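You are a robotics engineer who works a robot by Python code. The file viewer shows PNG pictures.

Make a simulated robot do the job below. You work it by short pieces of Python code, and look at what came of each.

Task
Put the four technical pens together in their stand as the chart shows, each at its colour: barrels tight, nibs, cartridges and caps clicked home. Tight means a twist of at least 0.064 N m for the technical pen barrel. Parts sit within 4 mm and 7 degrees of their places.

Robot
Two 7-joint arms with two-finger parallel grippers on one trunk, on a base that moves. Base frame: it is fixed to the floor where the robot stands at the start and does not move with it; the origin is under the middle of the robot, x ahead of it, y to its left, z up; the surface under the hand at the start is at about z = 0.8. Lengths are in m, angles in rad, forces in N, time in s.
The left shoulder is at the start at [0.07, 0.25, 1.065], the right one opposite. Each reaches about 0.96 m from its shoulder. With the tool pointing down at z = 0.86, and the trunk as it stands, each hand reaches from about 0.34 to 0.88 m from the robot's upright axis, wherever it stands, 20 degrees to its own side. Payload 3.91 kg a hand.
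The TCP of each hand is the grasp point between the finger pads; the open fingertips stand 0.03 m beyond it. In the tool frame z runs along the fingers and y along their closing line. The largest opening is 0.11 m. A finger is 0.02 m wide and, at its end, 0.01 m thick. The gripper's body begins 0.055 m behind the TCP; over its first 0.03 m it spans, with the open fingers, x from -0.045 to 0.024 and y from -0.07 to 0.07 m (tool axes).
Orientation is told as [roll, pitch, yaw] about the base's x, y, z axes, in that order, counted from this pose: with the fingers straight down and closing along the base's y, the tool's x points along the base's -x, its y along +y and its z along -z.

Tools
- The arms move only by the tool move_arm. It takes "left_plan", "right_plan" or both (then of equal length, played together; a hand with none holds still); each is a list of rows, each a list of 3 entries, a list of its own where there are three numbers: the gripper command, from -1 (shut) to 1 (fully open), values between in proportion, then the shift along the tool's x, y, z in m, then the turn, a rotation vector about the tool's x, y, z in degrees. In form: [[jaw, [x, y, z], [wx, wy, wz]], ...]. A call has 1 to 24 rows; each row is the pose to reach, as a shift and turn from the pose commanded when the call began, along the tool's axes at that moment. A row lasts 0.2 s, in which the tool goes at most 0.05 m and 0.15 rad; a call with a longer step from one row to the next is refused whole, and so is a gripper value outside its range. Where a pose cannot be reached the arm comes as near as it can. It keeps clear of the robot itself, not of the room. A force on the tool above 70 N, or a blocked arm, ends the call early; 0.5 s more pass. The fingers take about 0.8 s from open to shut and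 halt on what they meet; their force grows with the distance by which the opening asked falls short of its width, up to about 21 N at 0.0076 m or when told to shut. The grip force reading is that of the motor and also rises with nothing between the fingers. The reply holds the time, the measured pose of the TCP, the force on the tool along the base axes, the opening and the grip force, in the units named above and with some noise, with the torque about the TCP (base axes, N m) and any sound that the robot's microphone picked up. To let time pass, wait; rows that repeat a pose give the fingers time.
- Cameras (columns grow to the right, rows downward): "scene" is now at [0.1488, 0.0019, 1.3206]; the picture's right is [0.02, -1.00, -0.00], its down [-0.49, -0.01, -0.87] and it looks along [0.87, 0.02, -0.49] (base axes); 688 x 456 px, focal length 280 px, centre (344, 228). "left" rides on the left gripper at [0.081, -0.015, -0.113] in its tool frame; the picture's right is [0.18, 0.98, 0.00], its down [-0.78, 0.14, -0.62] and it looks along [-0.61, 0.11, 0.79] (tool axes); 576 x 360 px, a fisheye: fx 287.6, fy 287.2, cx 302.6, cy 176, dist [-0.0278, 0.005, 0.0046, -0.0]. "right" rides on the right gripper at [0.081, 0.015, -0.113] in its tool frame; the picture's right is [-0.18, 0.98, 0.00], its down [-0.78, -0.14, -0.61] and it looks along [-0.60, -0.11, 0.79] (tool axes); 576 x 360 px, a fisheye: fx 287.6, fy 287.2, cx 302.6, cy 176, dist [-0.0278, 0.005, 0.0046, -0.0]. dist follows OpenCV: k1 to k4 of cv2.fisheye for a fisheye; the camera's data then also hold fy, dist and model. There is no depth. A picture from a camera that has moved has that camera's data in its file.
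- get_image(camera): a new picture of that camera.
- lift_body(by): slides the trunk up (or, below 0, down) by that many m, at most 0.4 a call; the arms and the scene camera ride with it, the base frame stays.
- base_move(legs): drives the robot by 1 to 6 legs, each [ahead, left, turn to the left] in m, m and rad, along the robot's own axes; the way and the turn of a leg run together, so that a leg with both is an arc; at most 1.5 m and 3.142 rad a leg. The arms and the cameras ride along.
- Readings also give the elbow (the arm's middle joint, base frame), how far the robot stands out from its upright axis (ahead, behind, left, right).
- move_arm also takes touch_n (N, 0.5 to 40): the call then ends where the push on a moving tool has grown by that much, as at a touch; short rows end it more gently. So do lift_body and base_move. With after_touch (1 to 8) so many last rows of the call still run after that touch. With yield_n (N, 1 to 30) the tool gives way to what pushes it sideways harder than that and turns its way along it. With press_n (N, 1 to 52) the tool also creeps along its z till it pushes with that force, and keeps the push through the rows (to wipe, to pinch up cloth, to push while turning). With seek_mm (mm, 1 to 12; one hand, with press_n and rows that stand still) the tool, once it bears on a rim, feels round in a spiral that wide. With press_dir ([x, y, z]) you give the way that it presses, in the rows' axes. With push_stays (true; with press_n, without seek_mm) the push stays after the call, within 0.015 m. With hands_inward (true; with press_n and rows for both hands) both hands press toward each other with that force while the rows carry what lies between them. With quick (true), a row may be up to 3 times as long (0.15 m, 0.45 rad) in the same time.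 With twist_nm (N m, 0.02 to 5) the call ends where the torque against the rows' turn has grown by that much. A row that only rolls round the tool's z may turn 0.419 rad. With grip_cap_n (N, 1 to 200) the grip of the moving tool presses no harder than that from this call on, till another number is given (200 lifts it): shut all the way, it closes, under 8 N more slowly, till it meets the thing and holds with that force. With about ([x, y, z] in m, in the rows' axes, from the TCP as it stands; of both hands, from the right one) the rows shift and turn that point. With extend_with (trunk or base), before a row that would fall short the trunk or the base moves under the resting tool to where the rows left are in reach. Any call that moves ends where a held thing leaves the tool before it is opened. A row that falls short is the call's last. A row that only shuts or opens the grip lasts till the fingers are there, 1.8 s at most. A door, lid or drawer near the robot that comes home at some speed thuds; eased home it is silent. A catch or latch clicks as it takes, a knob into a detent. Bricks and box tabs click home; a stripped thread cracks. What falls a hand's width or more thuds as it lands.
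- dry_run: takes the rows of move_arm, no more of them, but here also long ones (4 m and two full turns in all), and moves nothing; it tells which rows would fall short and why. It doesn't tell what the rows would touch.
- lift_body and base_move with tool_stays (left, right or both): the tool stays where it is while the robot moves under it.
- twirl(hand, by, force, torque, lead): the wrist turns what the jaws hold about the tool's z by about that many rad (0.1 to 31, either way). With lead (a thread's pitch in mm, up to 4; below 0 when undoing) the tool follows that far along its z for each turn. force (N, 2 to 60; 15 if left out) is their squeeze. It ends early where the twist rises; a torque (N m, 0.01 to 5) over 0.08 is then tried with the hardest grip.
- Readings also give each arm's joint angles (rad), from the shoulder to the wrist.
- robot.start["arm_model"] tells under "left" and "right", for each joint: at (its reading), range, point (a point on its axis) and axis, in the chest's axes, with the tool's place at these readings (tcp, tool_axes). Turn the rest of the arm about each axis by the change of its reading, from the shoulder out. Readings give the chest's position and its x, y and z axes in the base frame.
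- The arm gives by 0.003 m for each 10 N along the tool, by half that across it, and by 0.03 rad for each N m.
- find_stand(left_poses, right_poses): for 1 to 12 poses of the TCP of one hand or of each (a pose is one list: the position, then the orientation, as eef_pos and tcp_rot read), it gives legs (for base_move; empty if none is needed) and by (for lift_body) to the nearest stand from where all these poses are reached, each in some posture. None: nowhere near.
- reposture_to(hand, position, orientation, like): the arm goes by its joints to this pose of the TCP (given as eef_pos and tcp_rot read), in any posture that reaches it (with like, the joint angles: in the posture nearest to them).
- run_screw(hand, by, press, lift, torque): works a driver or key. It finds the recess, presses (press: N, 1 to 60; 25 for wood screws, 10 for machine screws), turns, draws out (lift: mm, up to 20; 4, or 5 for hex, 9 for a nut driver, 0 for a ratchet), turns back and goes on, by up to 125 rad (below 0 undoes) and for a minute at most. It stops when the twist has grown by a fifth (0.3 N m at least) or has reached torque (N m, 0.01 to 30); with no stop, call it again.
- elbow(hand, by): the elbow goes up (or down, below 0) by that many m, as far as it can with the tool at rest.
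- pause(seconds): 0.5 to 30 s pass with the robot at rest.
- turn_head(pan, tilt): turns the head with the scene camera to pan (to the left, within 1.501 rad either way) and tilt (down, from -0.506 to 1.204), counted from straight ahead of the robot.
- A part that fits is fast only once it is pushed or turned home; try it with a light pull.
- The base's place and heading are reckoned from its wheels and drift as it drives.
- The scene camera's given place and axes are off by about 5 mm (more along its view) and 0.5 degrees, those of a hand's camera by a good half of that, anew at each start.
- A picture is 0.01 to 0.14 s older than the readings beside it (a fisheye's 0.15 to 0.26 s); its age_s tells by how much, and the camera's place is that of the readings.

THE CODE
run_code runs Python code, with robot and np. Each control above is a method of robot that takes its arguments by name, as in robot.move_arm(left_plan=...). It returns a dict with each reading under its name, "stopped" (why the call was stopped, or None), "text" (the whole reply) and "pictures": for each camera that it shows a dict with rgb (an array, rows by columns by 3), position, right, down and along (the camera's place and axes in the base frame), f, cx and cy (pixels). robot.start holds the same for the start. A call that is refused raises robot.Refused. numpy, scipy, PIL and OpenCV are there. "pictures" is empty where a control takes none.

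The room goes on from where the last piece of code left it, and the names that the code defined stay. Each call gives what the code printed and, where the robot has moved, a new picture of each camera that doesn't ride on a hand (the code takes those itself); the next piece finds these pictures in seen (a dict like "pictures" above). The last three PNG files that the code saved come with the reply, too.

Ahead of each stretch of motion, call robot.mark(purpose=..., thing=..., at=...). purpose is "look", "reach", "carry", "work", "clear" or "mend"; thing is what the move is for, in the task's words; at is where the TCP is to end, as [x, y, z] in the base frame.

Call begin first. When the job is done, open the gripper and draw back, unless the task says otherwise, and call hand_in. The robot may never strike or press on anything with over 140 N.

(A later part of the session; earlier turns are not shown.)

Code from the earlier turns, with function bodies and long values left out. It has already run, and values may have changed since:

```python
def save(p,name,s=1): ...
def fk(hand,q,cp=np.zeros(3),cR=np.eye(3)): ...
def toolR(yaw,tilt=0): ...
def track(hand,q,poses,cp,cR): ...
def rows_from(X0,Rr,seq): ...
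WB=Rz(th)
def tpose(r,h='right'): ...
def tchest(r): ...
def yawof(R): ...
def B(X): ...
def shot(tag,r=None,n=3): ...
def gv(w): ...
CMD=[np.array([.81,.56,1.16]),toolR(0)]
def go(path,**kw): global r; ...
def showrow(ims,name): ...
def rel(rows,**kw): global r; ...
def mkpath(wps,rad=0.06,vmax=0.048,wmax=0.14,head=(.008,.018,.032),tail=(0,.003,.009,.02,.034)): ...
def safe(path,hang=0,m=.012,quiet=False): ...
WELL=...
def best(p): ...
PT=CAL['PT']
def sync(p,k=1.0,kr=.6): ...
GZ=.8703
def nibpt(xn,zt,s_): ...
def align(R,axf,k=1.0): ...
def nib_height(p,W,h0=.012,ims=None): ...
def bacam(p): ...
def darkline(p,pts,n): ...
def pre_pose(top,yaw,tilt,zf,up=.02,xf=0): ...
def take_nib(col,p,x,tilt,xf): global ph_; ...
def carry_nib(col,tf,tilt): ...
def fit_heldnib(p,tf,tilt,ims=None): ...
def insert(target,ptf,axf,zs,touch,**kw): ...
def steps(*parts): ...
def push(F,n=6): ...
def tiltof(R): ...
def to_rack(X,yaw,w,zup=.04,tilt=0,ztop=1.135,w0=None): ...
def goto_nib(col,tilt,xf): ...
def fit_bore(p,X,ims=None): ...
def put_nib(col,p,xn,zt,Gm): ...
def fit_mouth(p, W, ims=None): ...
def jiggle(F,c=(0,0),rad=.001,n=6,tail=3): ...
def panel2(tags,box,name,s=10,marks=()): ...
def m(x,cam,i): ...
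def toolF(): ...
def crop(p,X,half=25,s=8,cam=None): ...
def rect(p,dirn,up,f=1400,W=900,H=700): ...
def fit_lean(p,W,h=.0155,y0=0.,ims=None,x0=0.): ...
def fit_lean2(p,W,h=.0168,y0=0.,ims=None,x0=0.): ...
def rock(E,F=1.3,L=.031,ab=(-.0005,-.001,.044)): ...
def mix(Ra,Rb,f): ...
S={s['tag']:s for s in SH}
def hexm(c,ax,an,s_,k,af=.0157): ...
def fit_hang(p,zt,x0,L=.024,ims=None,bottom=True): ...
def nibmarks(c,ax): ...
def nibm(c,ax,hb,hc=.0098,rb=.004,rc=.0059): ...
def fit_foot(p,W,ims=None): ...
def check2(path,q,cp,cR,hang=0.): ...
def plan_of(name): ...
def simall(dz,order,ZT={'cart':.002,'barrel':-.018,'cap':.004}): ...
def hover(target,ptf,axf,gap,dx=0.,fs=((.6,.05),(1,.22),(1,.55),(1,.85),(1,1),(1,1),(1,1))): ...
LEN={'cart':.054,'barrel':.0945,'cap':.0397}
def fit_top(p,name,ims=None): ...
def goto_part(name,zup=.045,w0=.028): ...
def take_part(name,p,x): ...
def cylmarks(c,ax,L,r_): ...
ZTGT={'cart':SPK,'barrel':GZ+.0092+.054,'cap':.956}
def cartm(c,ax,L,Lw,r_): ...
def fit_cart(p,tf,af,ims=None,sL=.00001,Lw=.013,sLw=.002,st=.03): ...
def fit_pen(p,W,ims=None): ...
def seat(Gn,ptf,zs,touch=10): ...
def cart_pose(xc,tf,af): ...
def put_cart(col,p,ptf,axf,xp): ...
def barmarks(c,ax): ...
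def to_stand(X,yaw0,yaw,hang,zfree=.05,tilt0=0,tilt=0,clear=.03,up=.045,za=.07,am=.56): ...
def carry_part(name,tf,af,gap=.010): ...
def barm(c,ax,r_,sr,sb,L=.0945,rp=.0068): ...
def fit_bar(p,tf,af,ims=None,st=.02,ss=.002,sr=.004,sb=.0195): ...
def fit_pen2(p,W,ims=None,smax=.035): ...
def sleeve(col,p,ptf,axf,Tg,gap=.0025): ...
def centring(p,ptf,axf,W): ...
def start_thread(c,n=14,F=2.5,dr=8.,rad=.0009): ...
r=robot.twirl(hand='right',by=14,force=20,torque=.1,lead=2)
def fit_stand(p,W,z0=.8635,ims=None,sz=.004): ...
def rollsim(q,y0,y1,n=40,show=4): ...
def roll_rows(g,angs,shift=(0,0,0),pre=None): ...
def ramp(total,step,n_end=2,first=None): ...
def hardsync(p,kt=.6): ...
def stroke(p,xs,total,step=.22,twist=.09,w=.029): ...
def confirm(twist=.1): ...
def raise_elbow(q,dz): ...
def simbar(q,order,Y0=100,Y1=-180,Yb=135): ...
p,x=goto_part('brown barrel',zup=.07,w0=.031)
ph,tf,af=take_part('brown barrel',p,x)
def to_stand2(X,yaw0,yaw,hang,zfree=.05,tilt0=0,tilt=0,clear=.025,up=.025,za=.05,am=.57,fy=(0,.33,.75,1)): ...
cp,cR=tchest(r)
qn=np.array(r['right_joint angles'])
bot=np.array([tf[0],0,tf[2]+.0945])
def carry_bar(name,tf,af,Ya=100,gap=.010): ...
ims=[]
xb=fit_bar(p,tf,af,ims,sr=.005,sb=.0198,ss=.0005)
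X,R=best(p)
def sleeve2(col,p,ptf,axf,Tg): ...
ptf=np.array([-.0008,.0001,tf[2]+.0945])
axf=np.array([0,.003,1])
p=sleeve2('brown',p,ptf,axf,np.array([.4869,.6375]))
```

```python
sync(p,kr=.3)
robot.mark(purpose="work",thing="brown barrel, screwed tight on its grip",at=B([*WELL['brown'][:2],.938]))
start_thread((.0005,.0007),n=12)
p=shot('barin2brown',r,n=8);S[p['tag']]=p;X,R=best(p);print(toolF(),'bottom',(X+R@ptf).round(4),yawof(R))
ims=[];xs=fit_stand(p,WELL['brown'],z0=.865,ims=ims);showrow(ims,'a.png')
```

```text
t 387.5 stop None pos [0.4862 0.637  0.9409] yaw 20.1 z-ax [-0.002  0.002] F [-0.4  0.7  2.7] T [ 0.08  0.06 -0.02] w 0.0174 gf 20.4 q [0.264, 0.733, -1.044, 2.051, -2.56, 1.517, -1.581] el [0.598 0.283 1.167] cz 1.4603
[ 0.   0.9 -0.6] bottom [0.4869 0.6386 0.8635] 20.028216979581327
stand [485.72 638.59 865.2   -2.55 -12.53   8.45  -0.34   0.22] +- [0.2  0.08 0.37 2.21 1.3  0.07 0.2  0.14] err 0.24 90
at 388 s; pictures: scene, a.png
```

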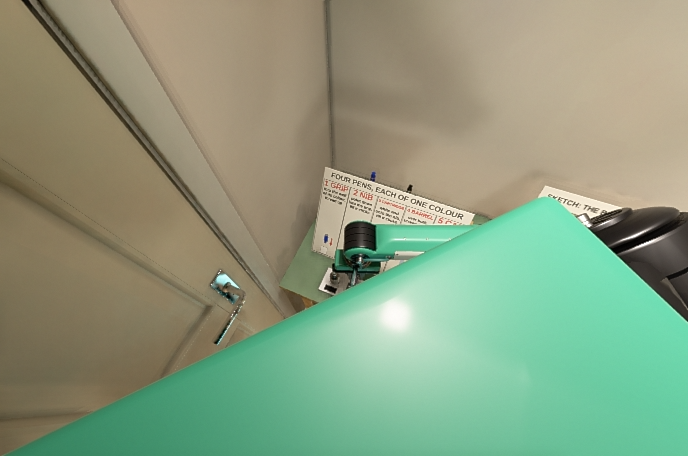

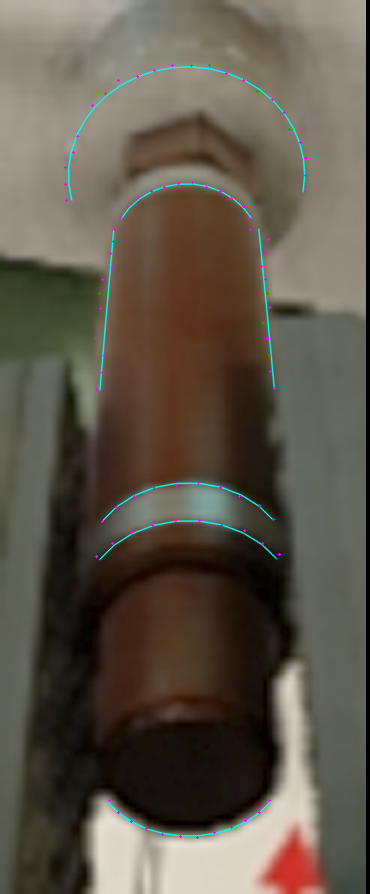

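```python
def simrolls(ys,q=None):
    cp,cR=tchest(r);q=np.array(r['right_joint angles']) if q is None else q;_,_,X,R=fk('right',q,cp,cR)
    for a_,b_ in zip(ys[:-1],ys[1:]):
        n=int(abs(b_-a_)/6)+1;o=track('right',q,[(X,toolR(y,0)) for y in np.linspace(a_,b_,n+1)],cp,cR);Q=np.array([x[0] for x in o]);q=Q[-1]
        print(a_,'->',b_,q.round(2),o[-1][2][3].round(3),'err %.4f'%max(x[1] for x in o),'dq/deg',(np.abs(np.diff(Q,axis=0))[1:].max(0)/np.radians(abs(b_-a_)/n)).round(1))
    return q
simrolls([20,-130,140,-200,140,-200,140,-90])
simrolls([20,-160,130,-205,130,-205,130,-90]);
```

```text
20 -> -130 [-0.11  0.4  -0.51  2.05 -2.85  1.74  0.59] [0.44  0.271 1.089] err 0.0000 dq/deg [0.2 0.2 0.3 0.  0.2 0.1 1. ]
-130 -> 140 [ 1.31  0.62 -2.34  2.05 -2.31  0.93 -2.98] [0.725 0.476 1.363] err 0.0002 dq/deg [1.6 0.8 2.  0.  0.4 1.  0.9]
140 -> -200 [ 0.18  0.69 -0.94  2.05 -2.6   1.57  2.19] [0.574 0.278 1.15 ] err 0.0002 dq/deg [0.2 0.1 0.3 0.  0.1 0.2 0.9]
-200 -> 140 [ 1.31  0.62 -2.34  2.05 -2.31  0.93 -2.98] [0.725 0.476 1.363] err 0.0002 dq/deg [0.2 0.1 0.3 0.  0.1 0.2 0.9]
140 -> -200 [ 0.18  0.69 -0.94  2.05 -2.6   1.57  2.19] [0.573 0.278 1.149] err 0.0002 dq/deg [0.2 0.1 0.3 0.  0.1 0.2 0.9]
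-200 -> 140 [ 1.31  0.62 -2.34  2.05 -2.31  0.93 -2.98] [0.725 0.475 1.363] err 0.0002 dq/deg [0.2 0.1 0.3 0.  0.1 0.2 0.9]
140 -> -90 [ 0.56  0.81 -1.4   2.05 -2.45  1.38  0.53] [0.656 0.319 1.216] err 0.0002 dq/deg [0.2 0.1 0.3 0.  0.1 0.2 0.9]
20 -> -160 [-0.11  0.4  -0.51  2.05 -2.85  1.74  1.11] [0.439 0.272 1.089] err 0.0000 dq/deg [0.2 0.2 0.3 0.  0.2 0.1 1. ]
-160 -> 130 [ 1.14  0.73 -2.11  2.05 -2.33  1.07 -2.96] [0.721 0.423 1.322] err 0.0002 dq/deg [1.6 0.5 1.9 0.  0.3 1.  0.9]
130 -> -205 [ 0.02  0.57 -0.72  2.05 -2.71  1.66  2.11] [0.514 0.268 1.117] err 0.0002 dq/deg [0.2 0.2 0.3 0.  0.2 0.1 0.9]
-205 -> 130 [ 1.14  0.72 -2.11  2.05 -2.32  1.07 -2.95] [0.721 0.425 1.323] err 0.0002 dq/deg [0.2 0.2 0.3 0.  0.2 0.1 0.9]
130 -> -205 [ 0.03  0.57 -0.73  2.05 -2.7   1.66  2.11] [0.516 0.268 1.118] err 0.0002 dq/deg [0.2 0.2 0.3 0.  0.2 0.1 0.9]
-205 -> 130 [ 1.15  0.72 -2.12  2.05 -2.32  1.06 -2.95] [0.721 0.426 1.324] err 0.0002 dq/deg [0.2 0.2 0.3 0.  0.1 0.1 0.9]
130 -> -90 [ 0.43  0.78 -1.24  2.05 -2.49  1.45  0.45] [0.633 0.303 1.194] err 0.0002 dq/deg [0.2 0.1 0.2 0.  0.1 0.1 0.9]
at 388 s; pictures: none, as the robot has not moved
```

```python
def cw(total_deg,step=.40,twist=.09,pre=[],sh=(0,0,0),slow_last=0):
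    T_=np.radians(total_deg)
    if slow_last:
        a1=T_-np.radians(slow_last);angs=[];a_=0;k=0
        while a_<T_-1e-6:
            st=min([.18,.32][k] if k<2 else step, step if a_+step*.5<a1 else .22);a_=min(T_,a_+st);angs.append(a_);k+=1
    else: angs=ramp(T_,step,n_end=0)
    rows=pre+[[-1,[float(sh[0]),float(sh[1]),float(sh[2]+a_/(2*np.pi)*.001)],[0,0,float(np.degrees(a_))]] for a_ in angs];assert len(rows)<=24,len(rows)
    y0=yawof(tpose(r)[1])
    try: rel(rows,twist_nm=twist)
    except robot.Refused as e:
        print('refused',e);rel(pre+roll_rows(-1,angs,sh),twist_nm=twist)
    R=tpose(r)[1];d=(y0-yawof(R))%360;print('rolled %.0f deg'%d,'Ttool',(R.T@WB.T@r['right_torque']).round(3),toolF());return d
def ccw(y_from,y_to,slow=0):
    T_=np.radians(y_to-y_from)
    if slow:
        a1=T_-np.radians(slow);n=int(np.ceil((a1-.18-.25)/.41));angs=list(np.cumsum([.18]+[(a1-.18-.25)/n]*n+[.25]));m_=int(np.ceil(np.radians(slow)/.13));angs+=list(a1+np.radians(slow)*np.arange(1,m_+1)/m_);angs=[-a_ for a_ in angs]+[-T_]*2
    else: angs=ramp(-T_,.41)
    rel(roll_rows(gv(.029),[0]+angs))
def regrip_rows(col,tag,z0):
    p=shot(tag,r,n=6);S[tag]=p;ims=[];xs=fit_stand(p,WELL[col],z0=z0,ims=ims);showrow(ims,'a.png')
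    X,R=best(p);dz=X[2]-xs[2];Xc=np.array([xs[0]+xs[3]*dz,xs[1]+xs[4]*dz,X[2]]);Xc[:2]=(Xc[:2]+xs[:2]+xs[6:8])/2
    sh=R.T@(Xc-X);sh[2]=0;print('fingers',X.round(4),R[:2,2].round(3),'shift',sh.round(4));assert np.linalg.norm(sh)<.004
    return roll_rows(gv(.029),[0],sh)+roll_rows(-1,[0],sh),sh,p
done=80+cw(170)
assert not r['stopped']
ccw(-150,140,slow=35)
pre,sh,p=regrip_rows('brown','bar3brown',.864)
```

```text
t 389.9 stop None pos [0.4858 0.637  0.9404] yaw -150.0 z-ax [0.    0.007] F [-1.7  2.7  3. ] T [0.21 0.11 0.03] w 0.0174 gf 21.0 q [0.051, 0.604, -0.768, 2.051, -2.683, 1.627, 1.194] el [0.53  0.268 1.126] cz 1.4605
rolled 170 deg Ttool [ 0.241  0.013 -0.029] [-0.1 -3.2 -3. ]
t 395.4 stop None pos [0.4871 0.6372 0.9388] yaw 140.3 z-ax [0.006 0.006] F [0.5 0.4 0.3] T [-0.02  0.01 -0.01] w 0.0292 gf 0.1 q [1.276, 0.646, -2.297, 2.051, -2.332, 0.965, -3.002] el [0.725 0.464 1.354] cz 1.4609
stand [486.31 637.86 863.71   2.33   5.78   8.91   0.44   0.08] +- [0.14 0.15 0.35 1.68 1.98 0.06 0.16 0.16] err 0.16 86
fingers [0.4873 0.6359 0.9392] [0.003 0.005] shift [-0.0019 -0.0012  0.    ]
at 395 s; pictures: scene, a.png
```

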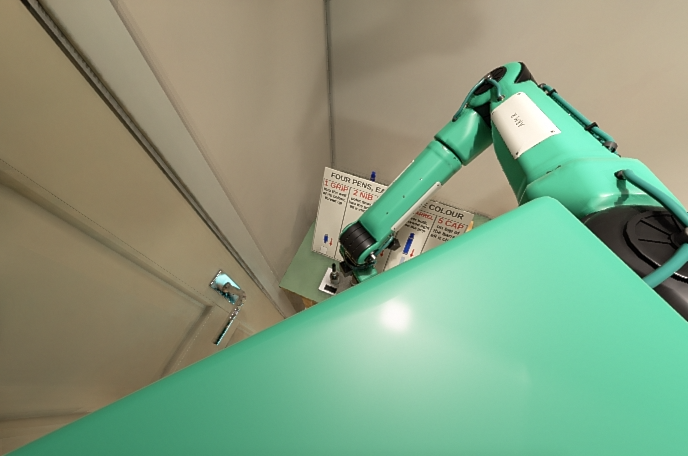

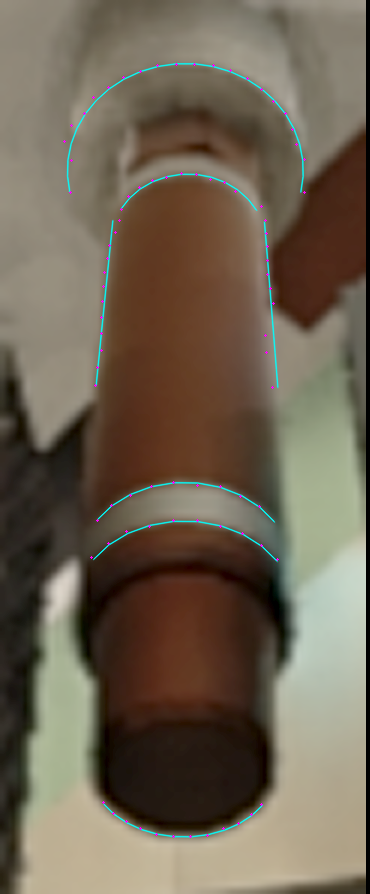

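```python
sh=sh*.8;pre=roll_rows(gv(.029),[0],sh)+roll_rows(-1,[0],sh)
done+=cw(340,pre=pre,sh=sh);print(done)
assert not r['stopped']
ccw(-200,138)
pre,sh,p=regrip_rows('brown','bar4brown',.863)
```

```text
t 399.8 stop None pos [0.4862 0.6385 0.9394] yaw 160.3 z-ax [ 0.007 -0.002] F [0.7 0.1 1.1] T [-0.08 -0.01 -0.02] w 0.0175 gf 20.6 q [0.124, 0.648, -0.866, 2.046, -2.644, 1.602, 2.135] el [0.557 0.274 1.137] cz 1.4587
rolled 340 deg Ttool [-0.067  0.036  0.02 ] [ 0.6 -0.3 -1.1]
590.0682638640664
t 404.1 stop None pos [0.4852 0.6389 0.9384] yaw 138.4 z-ax [0.003 0.002] F [ 0.4 -0.2  0.9] T [ 0.01  0.03 -0.03] w 0.0293 gf 0.0 q [1.269, 0.644, -2.285, 2.046, -2.323, 0.97, -2.979] el [0.723 0.465 1.354] cz 1.4604
stand [486.3  637.09 863.     1.94   6.39   8.91   0.42   0.12] +- [0.14 0.15 0.36 1.63 2.02 0.06 0.16 0.16] err 0.18 87
fingers [0.486  0.638  0.9385] [0.002 0.002] shift [0.0009 0.0001 0.    ]
at 404 s; pictures: scene, a.png
```

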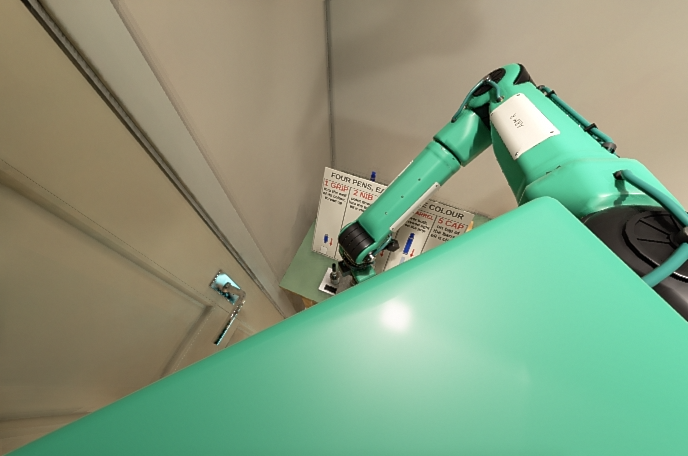

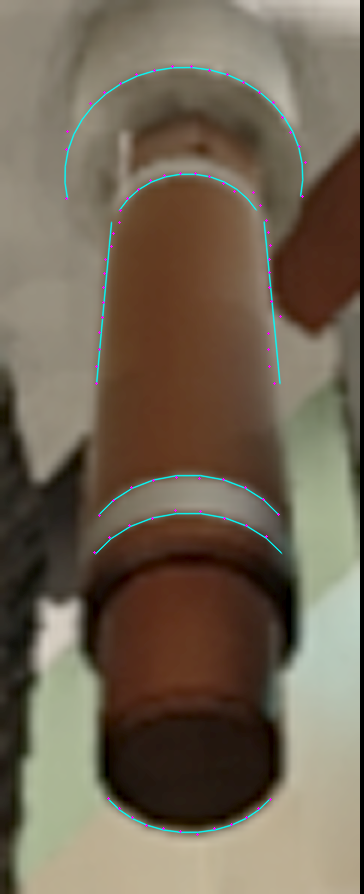

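```python
sh=sh*.5
done+=cw(338,pre=roll_rows(-1,[0],sh),sh=sh);print(done)
assert not r['stopped']
ccw(-200,138)
pre,sh,p=regrip_rows('brown','bar5brown',.862)
```

```text
t 408.3 stop None pos [0.4865 0.6383 0.9387] yaw 159.9 z-ax [ 0.002 -0.005] F [-1.7 -1.1  1.5] T [-0.11  0.08  0.03] w 0.017 gf 20.8 q [0.127, 0.649, -0.867, 2.04, -2.635, 1.597, 2.136] el [0.555 0.273 1.138] cz 1.4592
rolled 338 deg Ttool [-0.125 -0.035 -0.031] [-1.2  1.6 -1.5]
928.5250507671474
t 412.7 stop None pos [0.4853 0.6375 0.9374] yaw 138.0 z-ax [0.002 0.005] F [-0.  -0.7  0. ] T [-0.01 -0.01 -0.03] w 0.0288 gf 0.1 q [1.265, 0.646, -2.288, 2.044, -2.33, 0.963, -2.972] el [0.727 0.467 1.355] cz 1.4609
stand [485.   636.69 862.58   5.37   4.8    8.92   0.26   0.29] +- [0.14 0.15 0.36 1.63 2.09 0.06 0.16 0.17] err 0.21 85
fingers [0.4858 0.6368 0.9379] [0.    0.004] shift [-0.0005  0.0001  0.    ]
at 413 s; pictures: scene, a.png
```

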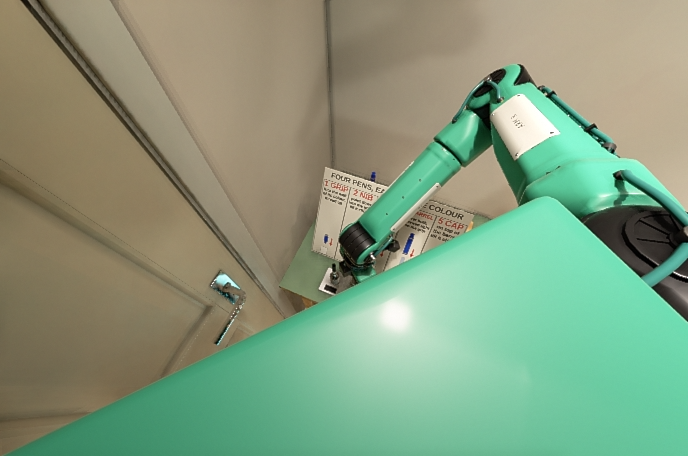

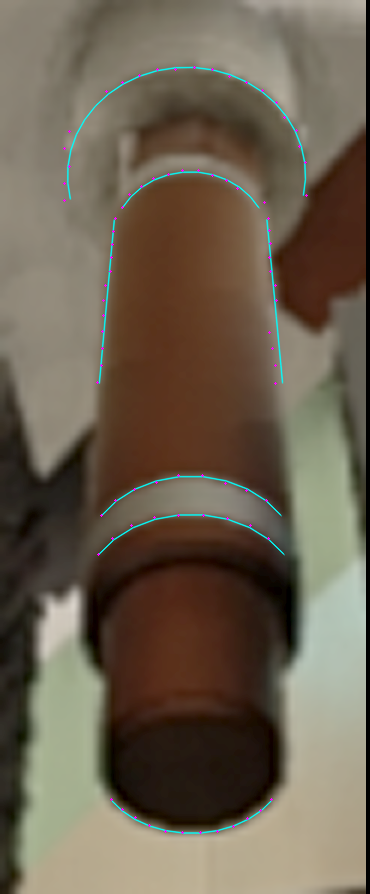

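```python
done+=cw(310,pre=roll_rows(-1,[0]),slow_last=200,twist=.1);print(done)
p=shot('bar6brown',r,n=6);S[p['tag']]=p;ims=[];xs=fit_stand(p,WELL['brown'],z0=.862,ims=ims);showrow(ims,'a.png')
```

```text
t 416.9 stop stopped in row 18 (right hand): the torque grew by the amount asked; the commanded pose is now the measured one pos [0.4863 0.6371 0.936 ] yaw -93.8 z-ax [ 0.004 -0.004] F [-0.4  0.   0.2] T [ 0.02 -0.01  0.01] w 0.0172 gf 21.0 q [0.49, 0.789, -1.328, 2.039, -2.48, 1.414, 0.564] el [0.645 0.312 1.202] cz 1.462
   >> stopped in row 18 (right hand): the torque grew by the amount asked; the commanded pose is now the measured one
rolled 232 deg Ttool [-0.011  0.02  -0.01 ] [-0.  -0.4 -0.2]
1160.3437746770785
stand [487.49 636.51 861.86  -3.68   8.6    8.82   0.05   0.24] +- [0.07 0.19 0.35 1.24 2.13 0.06 0.1  0.19] err 0.14 88
at 417 s; pictures: scene, a.png
```

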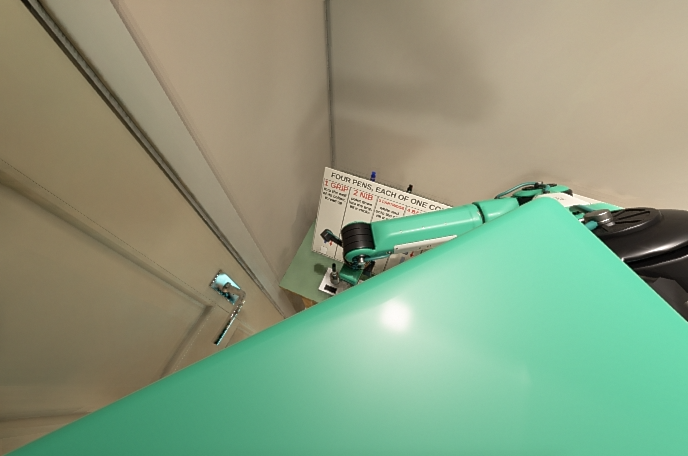

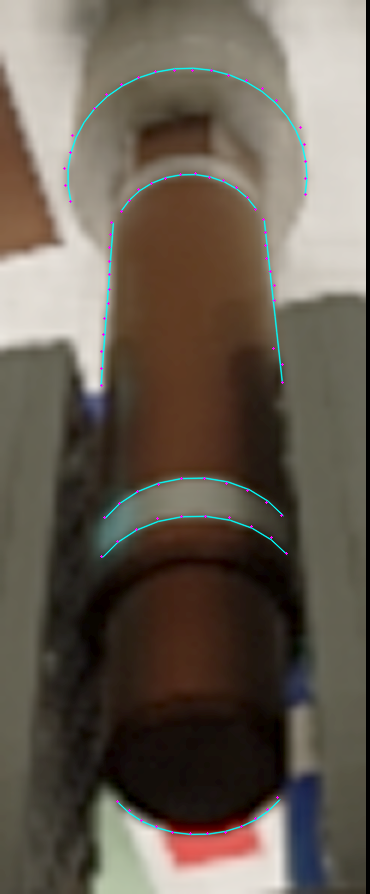

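```python
def confirm(twist=.1):
    y0=yawof(tpose(r)[1]);rel(roll_rows(-1,[.05,.10,.14,.18,.22,.26,.30,.34,.38,.42]),twist_nm=twist);R=tpose(r)[1]
    print('rolled %.3f'%np.radians((y0-yawof(R)+180)%360-180),'Ttool',(R.T@WB.T@r['right_torque']).round(3),toolF())
confirm();assert r['stopped']
p=shot('bar7brown',r);hardsync(p)
Xp=pre_pose(PT['black barrel'],0,-2,-.018,up=.06);print(len(to_rack(Xp,0,.031,zup=.07,w0=.031,tilt=-2)))
```

```text
t 418.2 stop stopped in row 5 (right hand): the torque grew by the amount asked; the commanded pose is now the measured one pos [0.4854 0.6377 0.9365] yaw -103.1 z-ax [ 0.001 -0.007] F [-0.5 -1.   0.5] T [-0.04  0.    0.01] w 0.0172 gf 21.3 q [0.457, 0.785, -1.286, 2.039, -2.485, 1.428, 0.7] el [0.639 0.309 1.197] cz 1.462
   >> stopped in row 5 (right hand): the torque grew by the amount asked; the commanded pose is now the measured one
rolled 0.162 Ttool [-0.007 -0.035 -0.01 ] [-1.1 -0.2 -0.5]
24
at 418 s; pictures: scene
```

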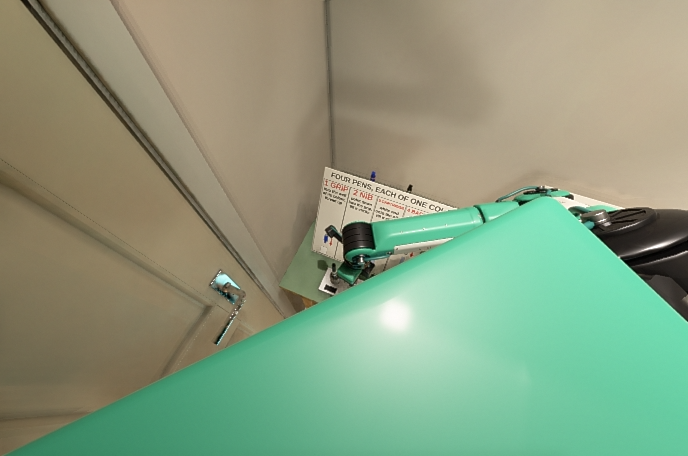

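```python
robot.mark(purpose="clear",thing="brown barrel",at=B(CMD[0]+[0,0,.07]))
p,x=goto_part('black barrel',zup=.07,w0=.033)
```

```text
24 rows {'body': (0.019, 'wall'), 'cam': (0.049, 'chart'), 'wrist': (0.02, 'wall'), 'tip': (0.034, 'chart'), 'arm': (0.051, 'wall')} err 0.0002 qend [ 0.76  1.01 -1.23  1.29 -1.91  1.1  -2.01] el [0.701 0.286 1.303] dq/row 0.23
t 423.1 stop None pos [0.8686 0.5764 0.9426] yaw -0.0 z-ax [0.038 0.001] F [ 0.2  0.7 -1. ] T [-0.03  0.02 -0.02] w 0.0322 gf 0.0 q [0.761, 1.021, -1.232, 1.316, -1.923, 1.1, -1.993] el [0.703 0.286 1.301] cz 1.4596
[0.8694 0.5767 0.9435] [0.0386 0.0024] [0.87   0.5734 0.944 ]
black barrel [868.99 575.8    6.84  12.6   10.03] +- [ 0.08  0.05  0.04 13.29  9.13] err 0.23 42
at 423 s; pictures: scene, right.png, a.png
```

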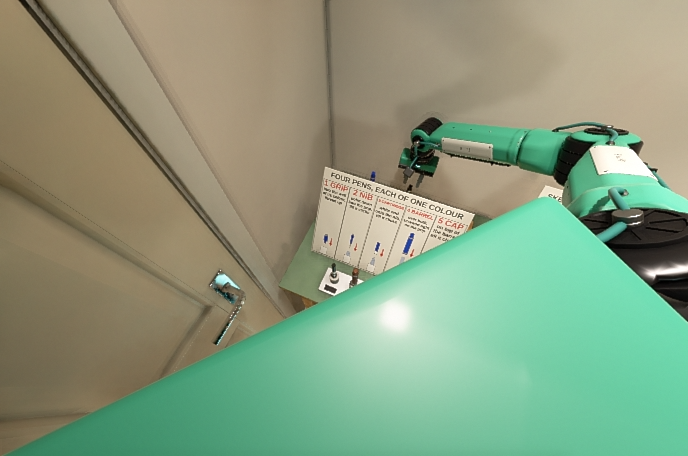

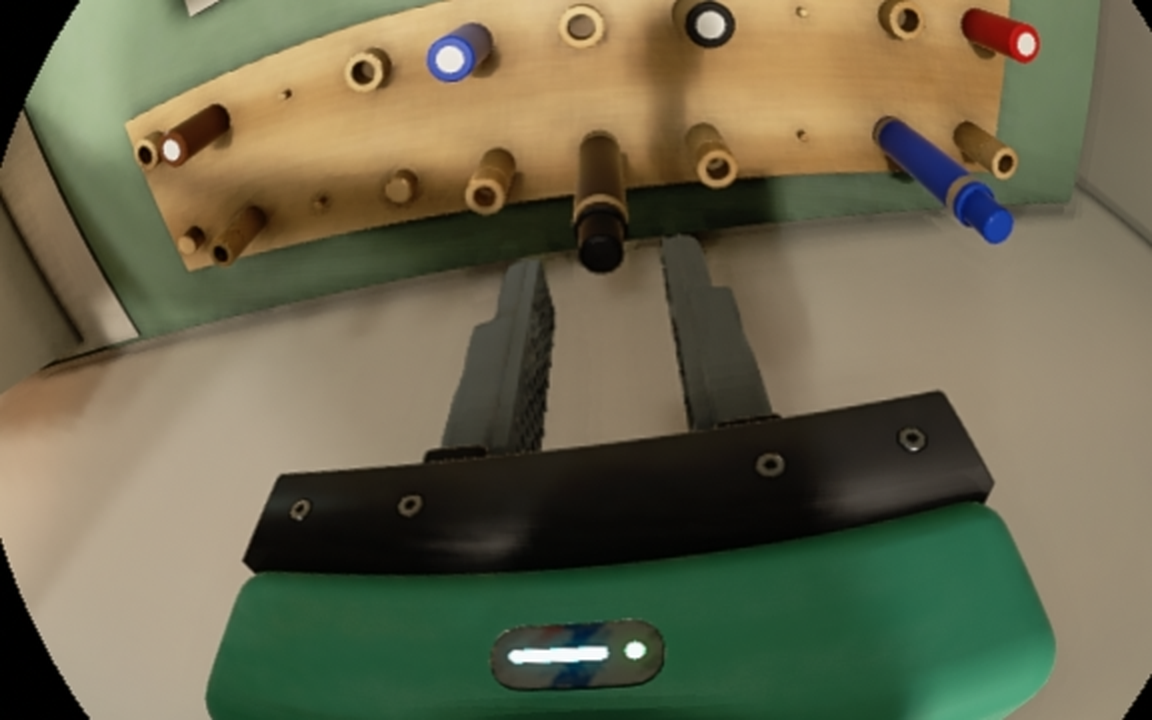

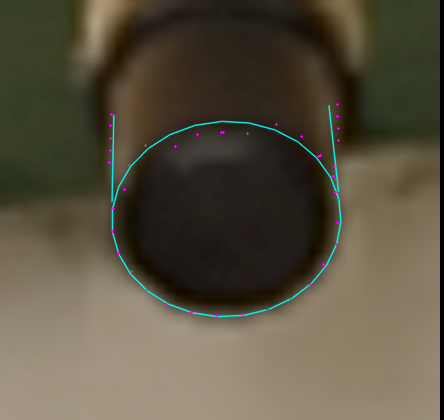

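```python
_plan=plan_of
def plan_of(name):
    if name=='black barrel': return 0,0
    return _plan(name)
Xg=np.array([x[0],x[1],.884]);cp,cR=tchest(r)
res,Q,err,el=check2(np.array([[*CMD[0],0,-2,-1],[*(Xg+[0,0,.04]),0,0,-1],[*Xg,0,0,-1]]),np.array(r['right_joint angles']),cp,cR);print(res)
assert min(v[0] for v in res.values())>=.012
ph,tf,af=take_part('black barrel',p,x)
assert .016<r['right_gripper_width']<.0185
p=carry_bar('black barrel',tf,af)
ims=[];xb=fit_bar(p,tf,af,ims,sr=.005,sb=.0198,ss=.0005);xp=fit_pen2(p,WELL['black'],ims);showrow(ims,'a.png');save(p,'right.png',2)
X,R=best(p);ptf=np.array([xb[0]+.0945*xb[2],xb[1]+.0945*xb[3],tf[2]+.0945]);print(ptf.round(4),(X+R@ptf).round(4))
```

```text
{'body': (0.018, 'w'), 'cam': (0.049, 'c'), 'wrist': (0.014, 'w'), 'tip': (0.051, 'w'), 'arm': (0.047, 'w')}
t 425.5 stop None pos [0.8686 0.5741 0.8835] yaw -0.1 z-ax [-0.002  0.004] F [-0.7  0.3 -0.1] T [-0.02  0.03  0.03] w 0.0173 gf 20.6 q [0.716, 0.922, -1.237, 1.131, -1.876, 1.028, -2.1] el [0.692 0.309 1.271] cz 1.4596
top in fingers [-0.      0.0019 -0.019 ] axis [-0.003 -0.005  1.   ] w 0.0173
22 rows {'body': (0.018, 'wall'), 'cam': (0.052, 'chart'), 'wrist': (0.014, 'wall'), 'tip': (0.031, 'chart'), 'arm': (0.047, 'wall')} err 0.0002 qend [ 0.87  0.72 -1.52  2.07 -2.23  1.47 -2.68] el [0.695 0.4   1.259] dq/row 0.13
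dry: every row is in reach
t 430.6 stop None pos [0.4886 0.6997 1.0186] yaw 100.3 z-ax [-0.003 -0.002] F [ 0.1 -0.3  0.4] T [ 0.   -0.04  0.01] w 0.0173 gf 20.8 q [0.871, 0.73, -1.524, 2.091, -2.231, 1.47, -2.67] el [0.697 0.4   1.262] cz 1.4583
[0.4876 0.6994 1.019 ] [-0.0044 -0.001 ] [0.4882 0.7032 1.019 ]
barrel [-0.52 -0.22 -2.44  5.44  8.74  5.29 20.17] +- [0.07 0.07 1.66 1.15 0.05 0.3  0.14] err 0.28 79
pen [487.1  703.05  -5.97  10.97   5.69] +- [0.09 0.08 3.44 4.51 0.07] err 0.11 53
[-0.0008  0.0003  0.0755] [0.4868 0.7    0.9435]
at 431 s; pictures: scene, a.png, right.png
```

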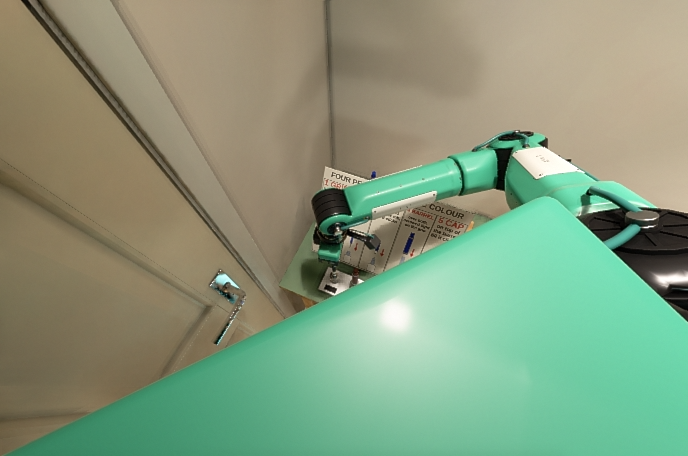

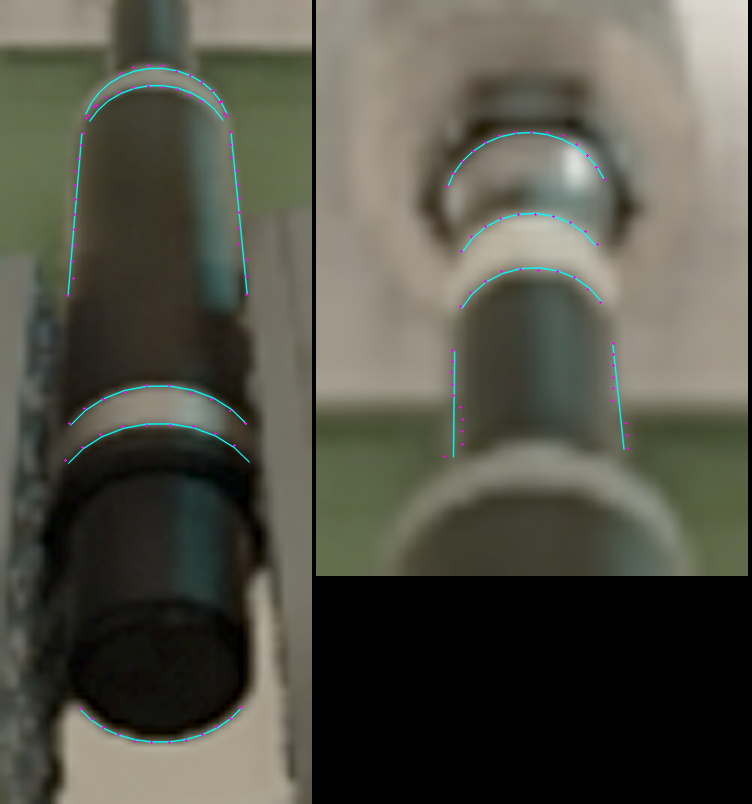

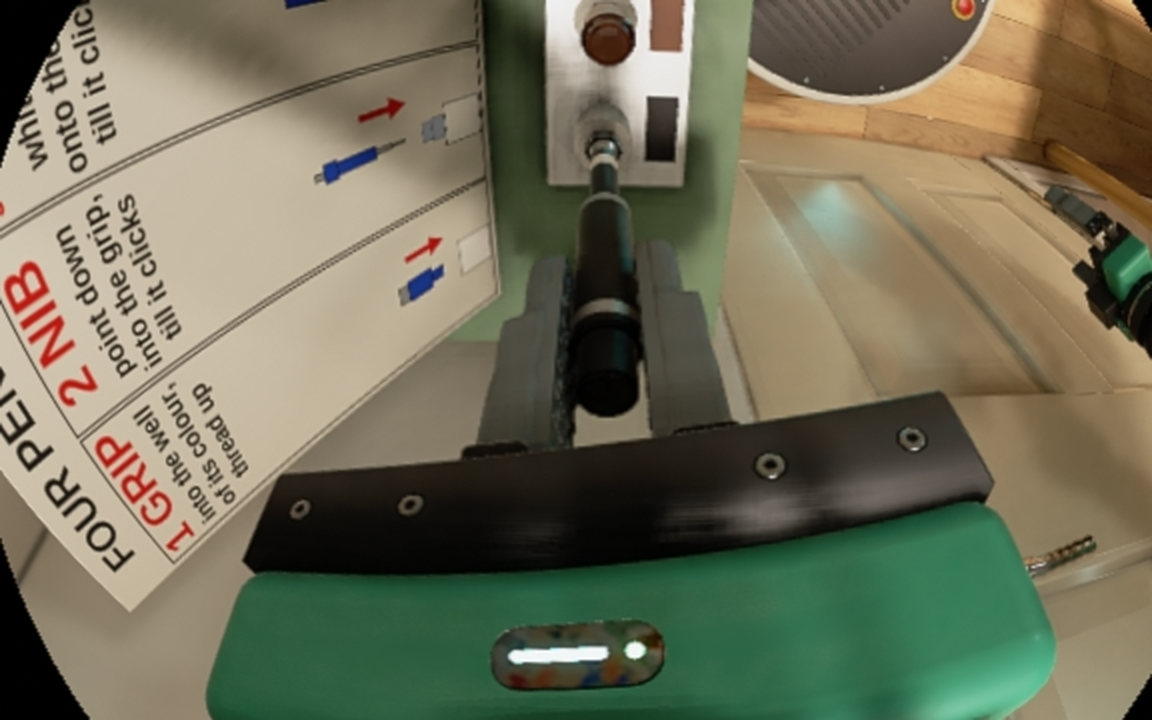

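```python
ptf=np.array([-.0008,.0001,tf[2]+.0945]);axf=np.array([-.002,.003,1])
p=sleeve2('black',p,ptf,axf,np.array([.4868,.7028]))
Gf=centring(p,ptf,axf,WELL['black'])
```

```text
t 434.3 stop stopped in row 10 (right hand): the force on the tool changed by as much as was asked; the commanded pose now lies on the row's line, as far along as the tool got pos [0.4871 0.7039 0.9637] yaw 100.1 z-ax [0.003 0.002] F [ 0.9  0.4 -0.1] T [0.03 0.03 0.  ] w 0.0173 gf 20.7 q [0.815, 0.695, -1.573, 1.977, -2.311, 1.377, -2.693] el [0.682 0.404 1.237] cz 1.4582
   >> stopped in row 10 (right hand): the force on the tool changed by as much as was asked; the commanded pose now lies on the row's line, as far along as the tool got
bottom [0.4866 0.704  0.8888] [-0.001  0.004 -1.   ] [-0.3 -1.   0.1]
foot [486.52 705.11] +- [0.12 0.09] err 0.08 16
foot [0.4865 0.7051 0.8703] bottom-thread x,y,z [0.0011 0.0001 0.0185]
at 434 s; pictures: scene, a.png
```

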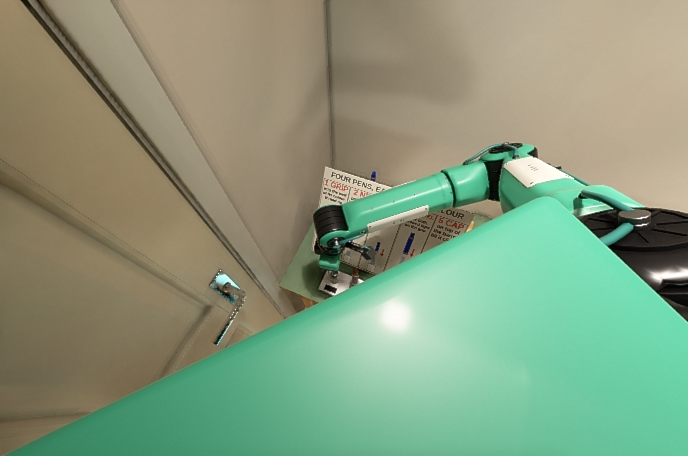

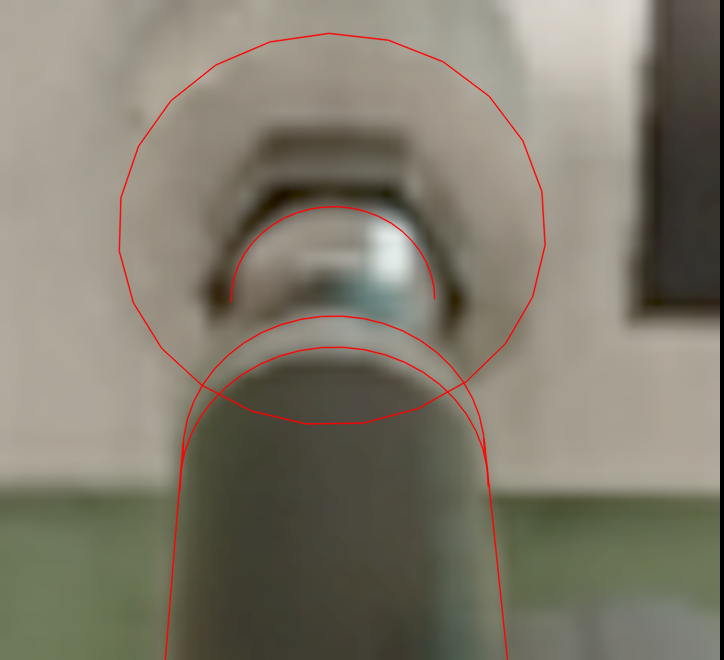

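```python
sync(p,kr=.7);X0,R0_=CMD[0].copy(),CMD[1].copy();R1=align(R0_,axf);z0=(X0+R0_@ptf)[2]
zs=[z0+.001,z0+.0005,z0-.001,z0-.003,z0-.007,GZ+.006,GZ+.0025,GZ+.0005,GZ-.0015,GZ-.0035,GZ-.0055,GZ-.0075,GZ-.0095,GZ-.0115]
Tg=Gf[:2]-.0002*np.array([0,1.])
seq=[(-1,np.r_[Tg,z]-R1@ptf,R1) for z in zs]
rel(rows_from(X0,R0_,seq),touch_n=3);CMD[0]=seq[-1][1];CMD[1]=R1
p=shot('barin1black',r,n=8);S[p['tag']]=p;X,R=best(p);print('bottom',(X+R@ptf).round(4),(R@axf).round(3),toolF())
Gf=centring(p,ptf,axf,WELL['black'])
```

```text
t 436.9 stop stopped in row 10 (right hand): the force on the tool changed by as much as was asked; the commanded pose now lies on the row's line, as far along as the tool got pos [0.4868 0.7039 0.9449] yaw 100.2 z-ax [0.004 0.002] F [-0.1 -0.3 -0.9] T [-0.03 -0.03 -0.01] w 0.0173 gf 21.3 q [0.798, 0.679, -1.585, 1.936, -2.332, 1.346, -2.7] el [0.678 0.402 1.235] cz 1.4583
   >> stopped in row 10 (right hand): the force on the tool changed by as much as was asked; the commanded pose now lies on the row's line, as far along as the tool got
bottom [0.486  0.7046 0.8698] [-0.     0.003 -1.   ] [0.3 0.1 0.9]
foot [487.07 703.88] +- [0.11 0.09] err 0.20 16
foot [0.4871 0.7039 0.8703] bottom-thread x,y,z [-0.0009  0.0009 -0.0005]
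at 437 s; pictures: scene, a.png
```

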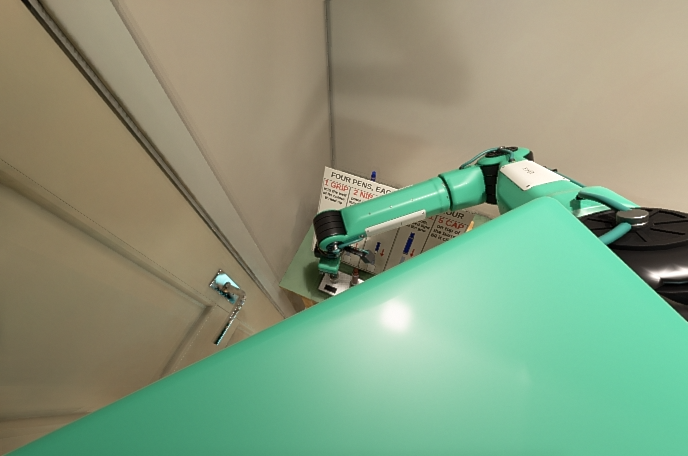

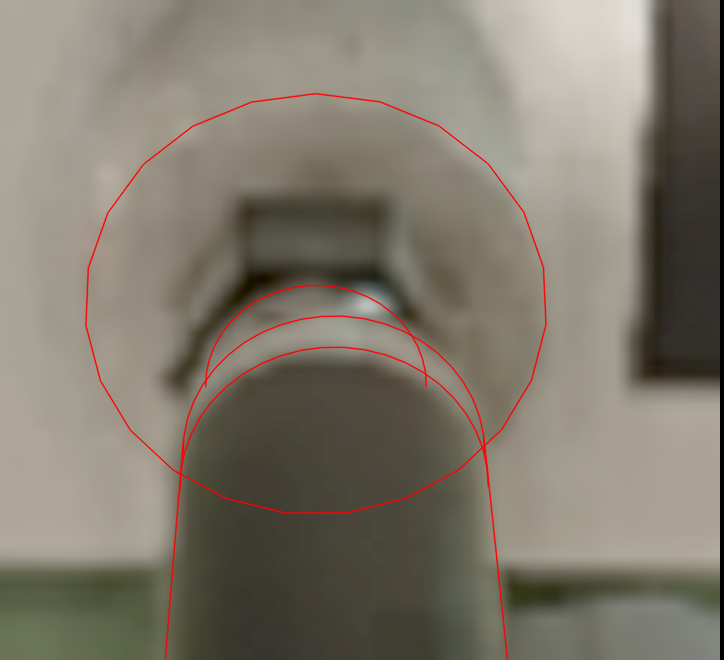

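```python
sync(p,kr=.3)
robot.mark(purpose="work",thing="black barrel, screwed tight on its grip",at=B([*WELL['black'][:2],.937]))
start_thread((.0006,-.0007),n=12)
p=shot('barin2black',r,n=8);S[p['tag']]=p;X,R=best(p);print(toolF(),'bottom',(X+R@ptf).round(4),yawof(R))
ims=[];xs=fit_stand(p,WELL['black'],z0=.865,ims=ims);showrow(ims,'a.png')
simrolls([20,-150,140,-200,138,-200,138,-90]);
```

```text
t 439.5 stop None pos [0.4872 0.7033 0.9388] yaw 20.0 z-ax [0.001 0.003] F [0.2 0.4 4.6] T [0.03 0.02 0.01] w 0.0173 gf 20.6 q [0.559, 0.654, -1.297, 1.92, -2.433, 1.464, -1.459] el [0.638 0.369 1.183] cz 1.4584
[-0.5  1.7 -2.5] bottom [0.4877 0.7046 0.8637] 20.001500722520515
stand [487.33 704.23 864.38  -5.77  -6.8    8.8   -0.17   0.15] +- [0.21 0.08 0.37 2.17 1.28 0.07 0.21 0.11] err 0.20 90
20 -> -150 [ 0.04  0.3  -0.58  1.92 -2.86  1.77  0.96] [0.449 0.339 1.075] err 0.0000 dq/deg [0.2 0.2 0.3 0.  0.2 0.1 1. ]
-150 -> 140 [ 1.45  0.4  -2.44  1.92 -2.12  0.79 -2.95] [0.701 0.566 1.4  ] err 0.0002 dq/deg [1.6 1.  1.9 0.  0.5 1.3 0.9]
140 -> -200 [ 0.44  0.62 -1.15  1.92 -2.49  1.54  2.29] [0.61  0.355 1.158] err 0.0002 dq/deg [0.2 0.2 0.2 0.  0.1 0.2 0.9]
-200 -> 138 [ 1.44  0.4  -2.43  1.92 -2.12  0.79 -2.92] [0.702 0.564 1.398] err 0.0002 dq/deg [0.2 0.2 0.2 0.  0.1 0.2 0.9]
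138 -> -200 [ 0.44  0.62 -1.14  1.92 -2.49  1.54  2.29] [0.61  0.355 1.158] err 0.0002 dq/deg [0.2 0.2 0.2 0.  0.1 0.2 0.9]
-200 -> 138 [ 1.44  0.4  -2.43  1.92 -2.12  0.8  -2.92] [0.702 0.563 1.397] err 0.0002 dq/deg [0.2 0.2 0.2 0.  0.1 0.2 0.9]
138 -> -90 [ 0.79  0.68 -1.58  1.92 -2.33  1.34  0.6 ] [0.676 0.401 1.23 ] err 0.0002 dq/deg [0.2 0.2 0.2 0.  0.1 0.2 0.9]
at 440 s; pictures: scene, a.png
```

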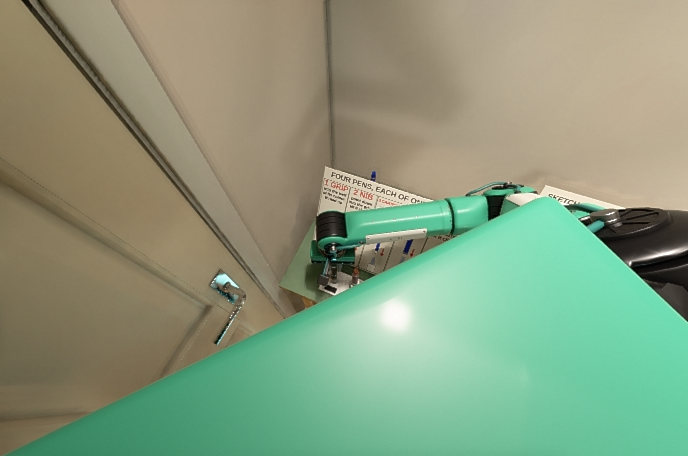

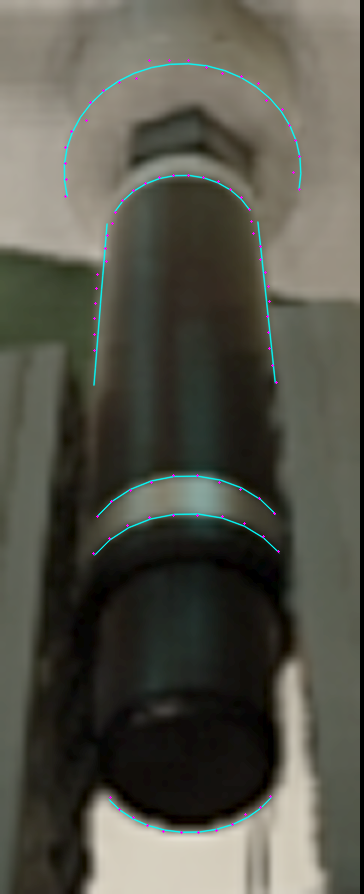

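```python
sh=np.array([-.0002,.0007,0])
done=80+cw(170,pre=roll_rows(-1,[.07],sh),sh=sh)
assert not r['stopped']
ccw(-150,136,slow=35)
pre,sh,p=regrip_rows('black','bar3black',.864)
```

```text
t 442.1 stop None pos [0.4873 0.7036 0.9384] yaw -149.7 z-ax [-0.003 -0.002] F [-1.   0.3  2.1] T [0.03 0.1  0.01] w 0.0173 gf 20.6 q [0.258, 0.527, -0.908, 1.916, -2.613, 1.641, 1.257] el [0.557 0.34  1.122] cz 1.4588
rolled 170 deg Ttool [ 0.078 -0.072 -0.01 ] [-0.7 -0.8 -2.1]
t 446.6 stop None pos [0.4874 0.7044 0.9373] yaw 136.1 z-ax [0.004 0.   ] F [ 0.4  0.1 -0.7] T [0. 0. 0.] w 0.0293 gf 0.0 q [1.302, 0.524, -2.236, 1.922, -2.169, 0.956, -3.002] el [0.714 0.514 1.35 ] cz 1.4588
stand [487.23 701.56 864.98   4.95  -4.15   8.52  -0.1    0.32] +- [0.14 0.16 0.37 1.6  1.99 0.07 0.16 0.17] err 0.22 86
fingers [0.487  0.7027 0.9377] [0.002 0.002] shift [0.0011 0.0005 0.    ]
at 447 s; pictures: scene, a.png
```

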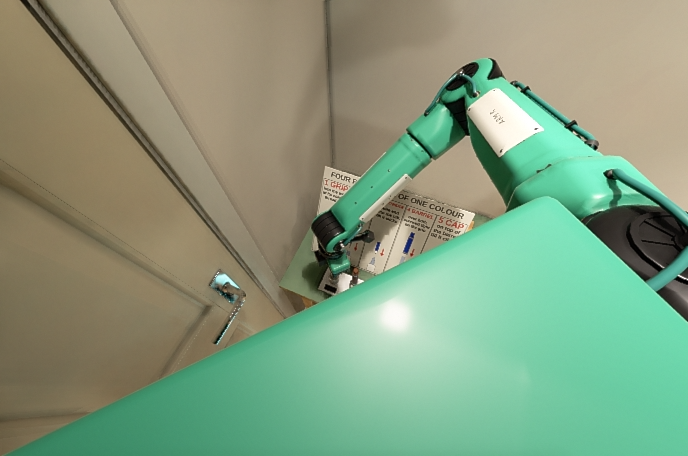

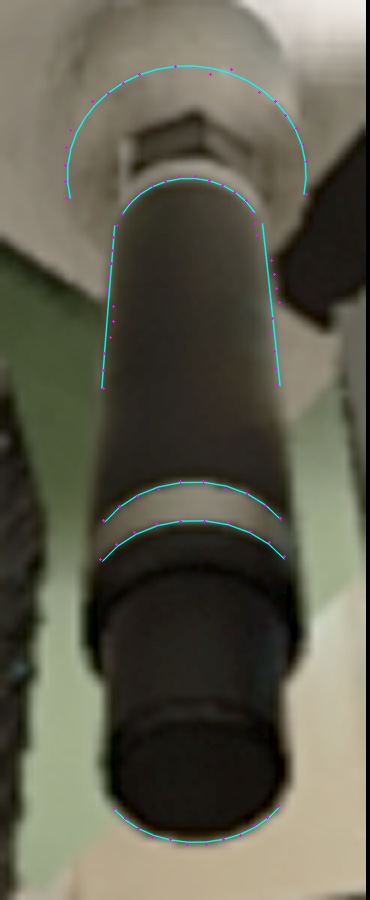

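```python
sh=sh*.5
done+=cw(336,pre=roll_rows(-1,[0],sh),sh=sh);print(done)
assert not r['stopped']
ccw(-200,135)
pre,sh,p=regrip_rows('black','bar4black',.863)
sh=sh*.5
done+=cw(338,pre=roll_rows(-1,[0],sh),sh=sh);print(done)
assert not r['stopped']
ccw(-203,135)
pre,sh,p=regrip_rows('black','bar5black',.862)
```

```text
t 450.9 stop None pos [0.4869 0.704  0.9375] yaw 159.9 z-ax [ 0.001 -0.   ] F [-1.9  2.   1.6] T [ 0.13  0.07 -0.01] w 0.0171 gf 21.3 q [0.257, 0.525, -0.911, 1.913, -2.62, 1.637, 2.136] el [0.559 0.338 1.123] cz 1.4597
rolled 336 deg Ttool [ 0.101 -0.112  0.01 ] [-2.5 -1.2 -1.6]
585.8856719596114
t 455.3 stop None pos [0.4872 0.7037 0.9376] yaw 135.4 z-ax [0.008 0.001] F [-0.1 -1.1  0.3] T [-0.01  0.   -0.01] w 0.0294 gf 0.1 q [1.306, 0.52, -2.243, 1.922, -2.171, 0.956, -2.986] el [0.712 0.516 1.351] cz 1.458
stand [487.09 702.17 864.22   1.23  -0.53   8.55  -0.13   0.38] +- [0.13 0.16 0.36 1.58 1.97 0.06 0.17 0.17] err 0.22 86
fingers [0.4874 0.702  0.9377] [ 0.006 -0.   ] shift [-0.0005  0.      0.    ]
t 459.6 stop None pos [0.4878 0.7042 0.9364] yaw 157.0 z-ax [ 0.002 -0.003] F [-0.7  1.8 -0.6] T [0.11 0.07 0.02] w 0.0169 gf 20.9 q [0.253, 0.52, -0.904, 1.911, -2.627, 1.642, 2.182] el [0.552 0.339 1.118] cz 1.4594
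rolled 338 deg Ttool [ 0.075 -0.106 -0.02 ] [-1.4 -1.3  0.6]
924.2851630831793
t 464.0 stop None pos [0.4877 0.7041 0.9361] yaw 135.1 z-ax [ 0.005 -0.001] F [-0.3 -0.7  1.1] T [0.01 0.01 0.02] w 0.0294 gf 0.0 q [1.297, 0.515, -2.241, 1.909, -2.171, 0.953, -2.986] el [0.713 0.515 1.35 ] cz 1.4603
stand [487.5  702.64 862.75   2.83  -3.03   8.53  -0.09   0.27] +- [0.13 0.16 0.36 1.55 1.9  0.06 0.16 0.17] err 0.17 88
fingers [0.4876 0.703  0.9362] [ 0.004 -0.001] shift [0.0003 0.0003 0.    ]
at 464 s; pictures: scene, a.png
```

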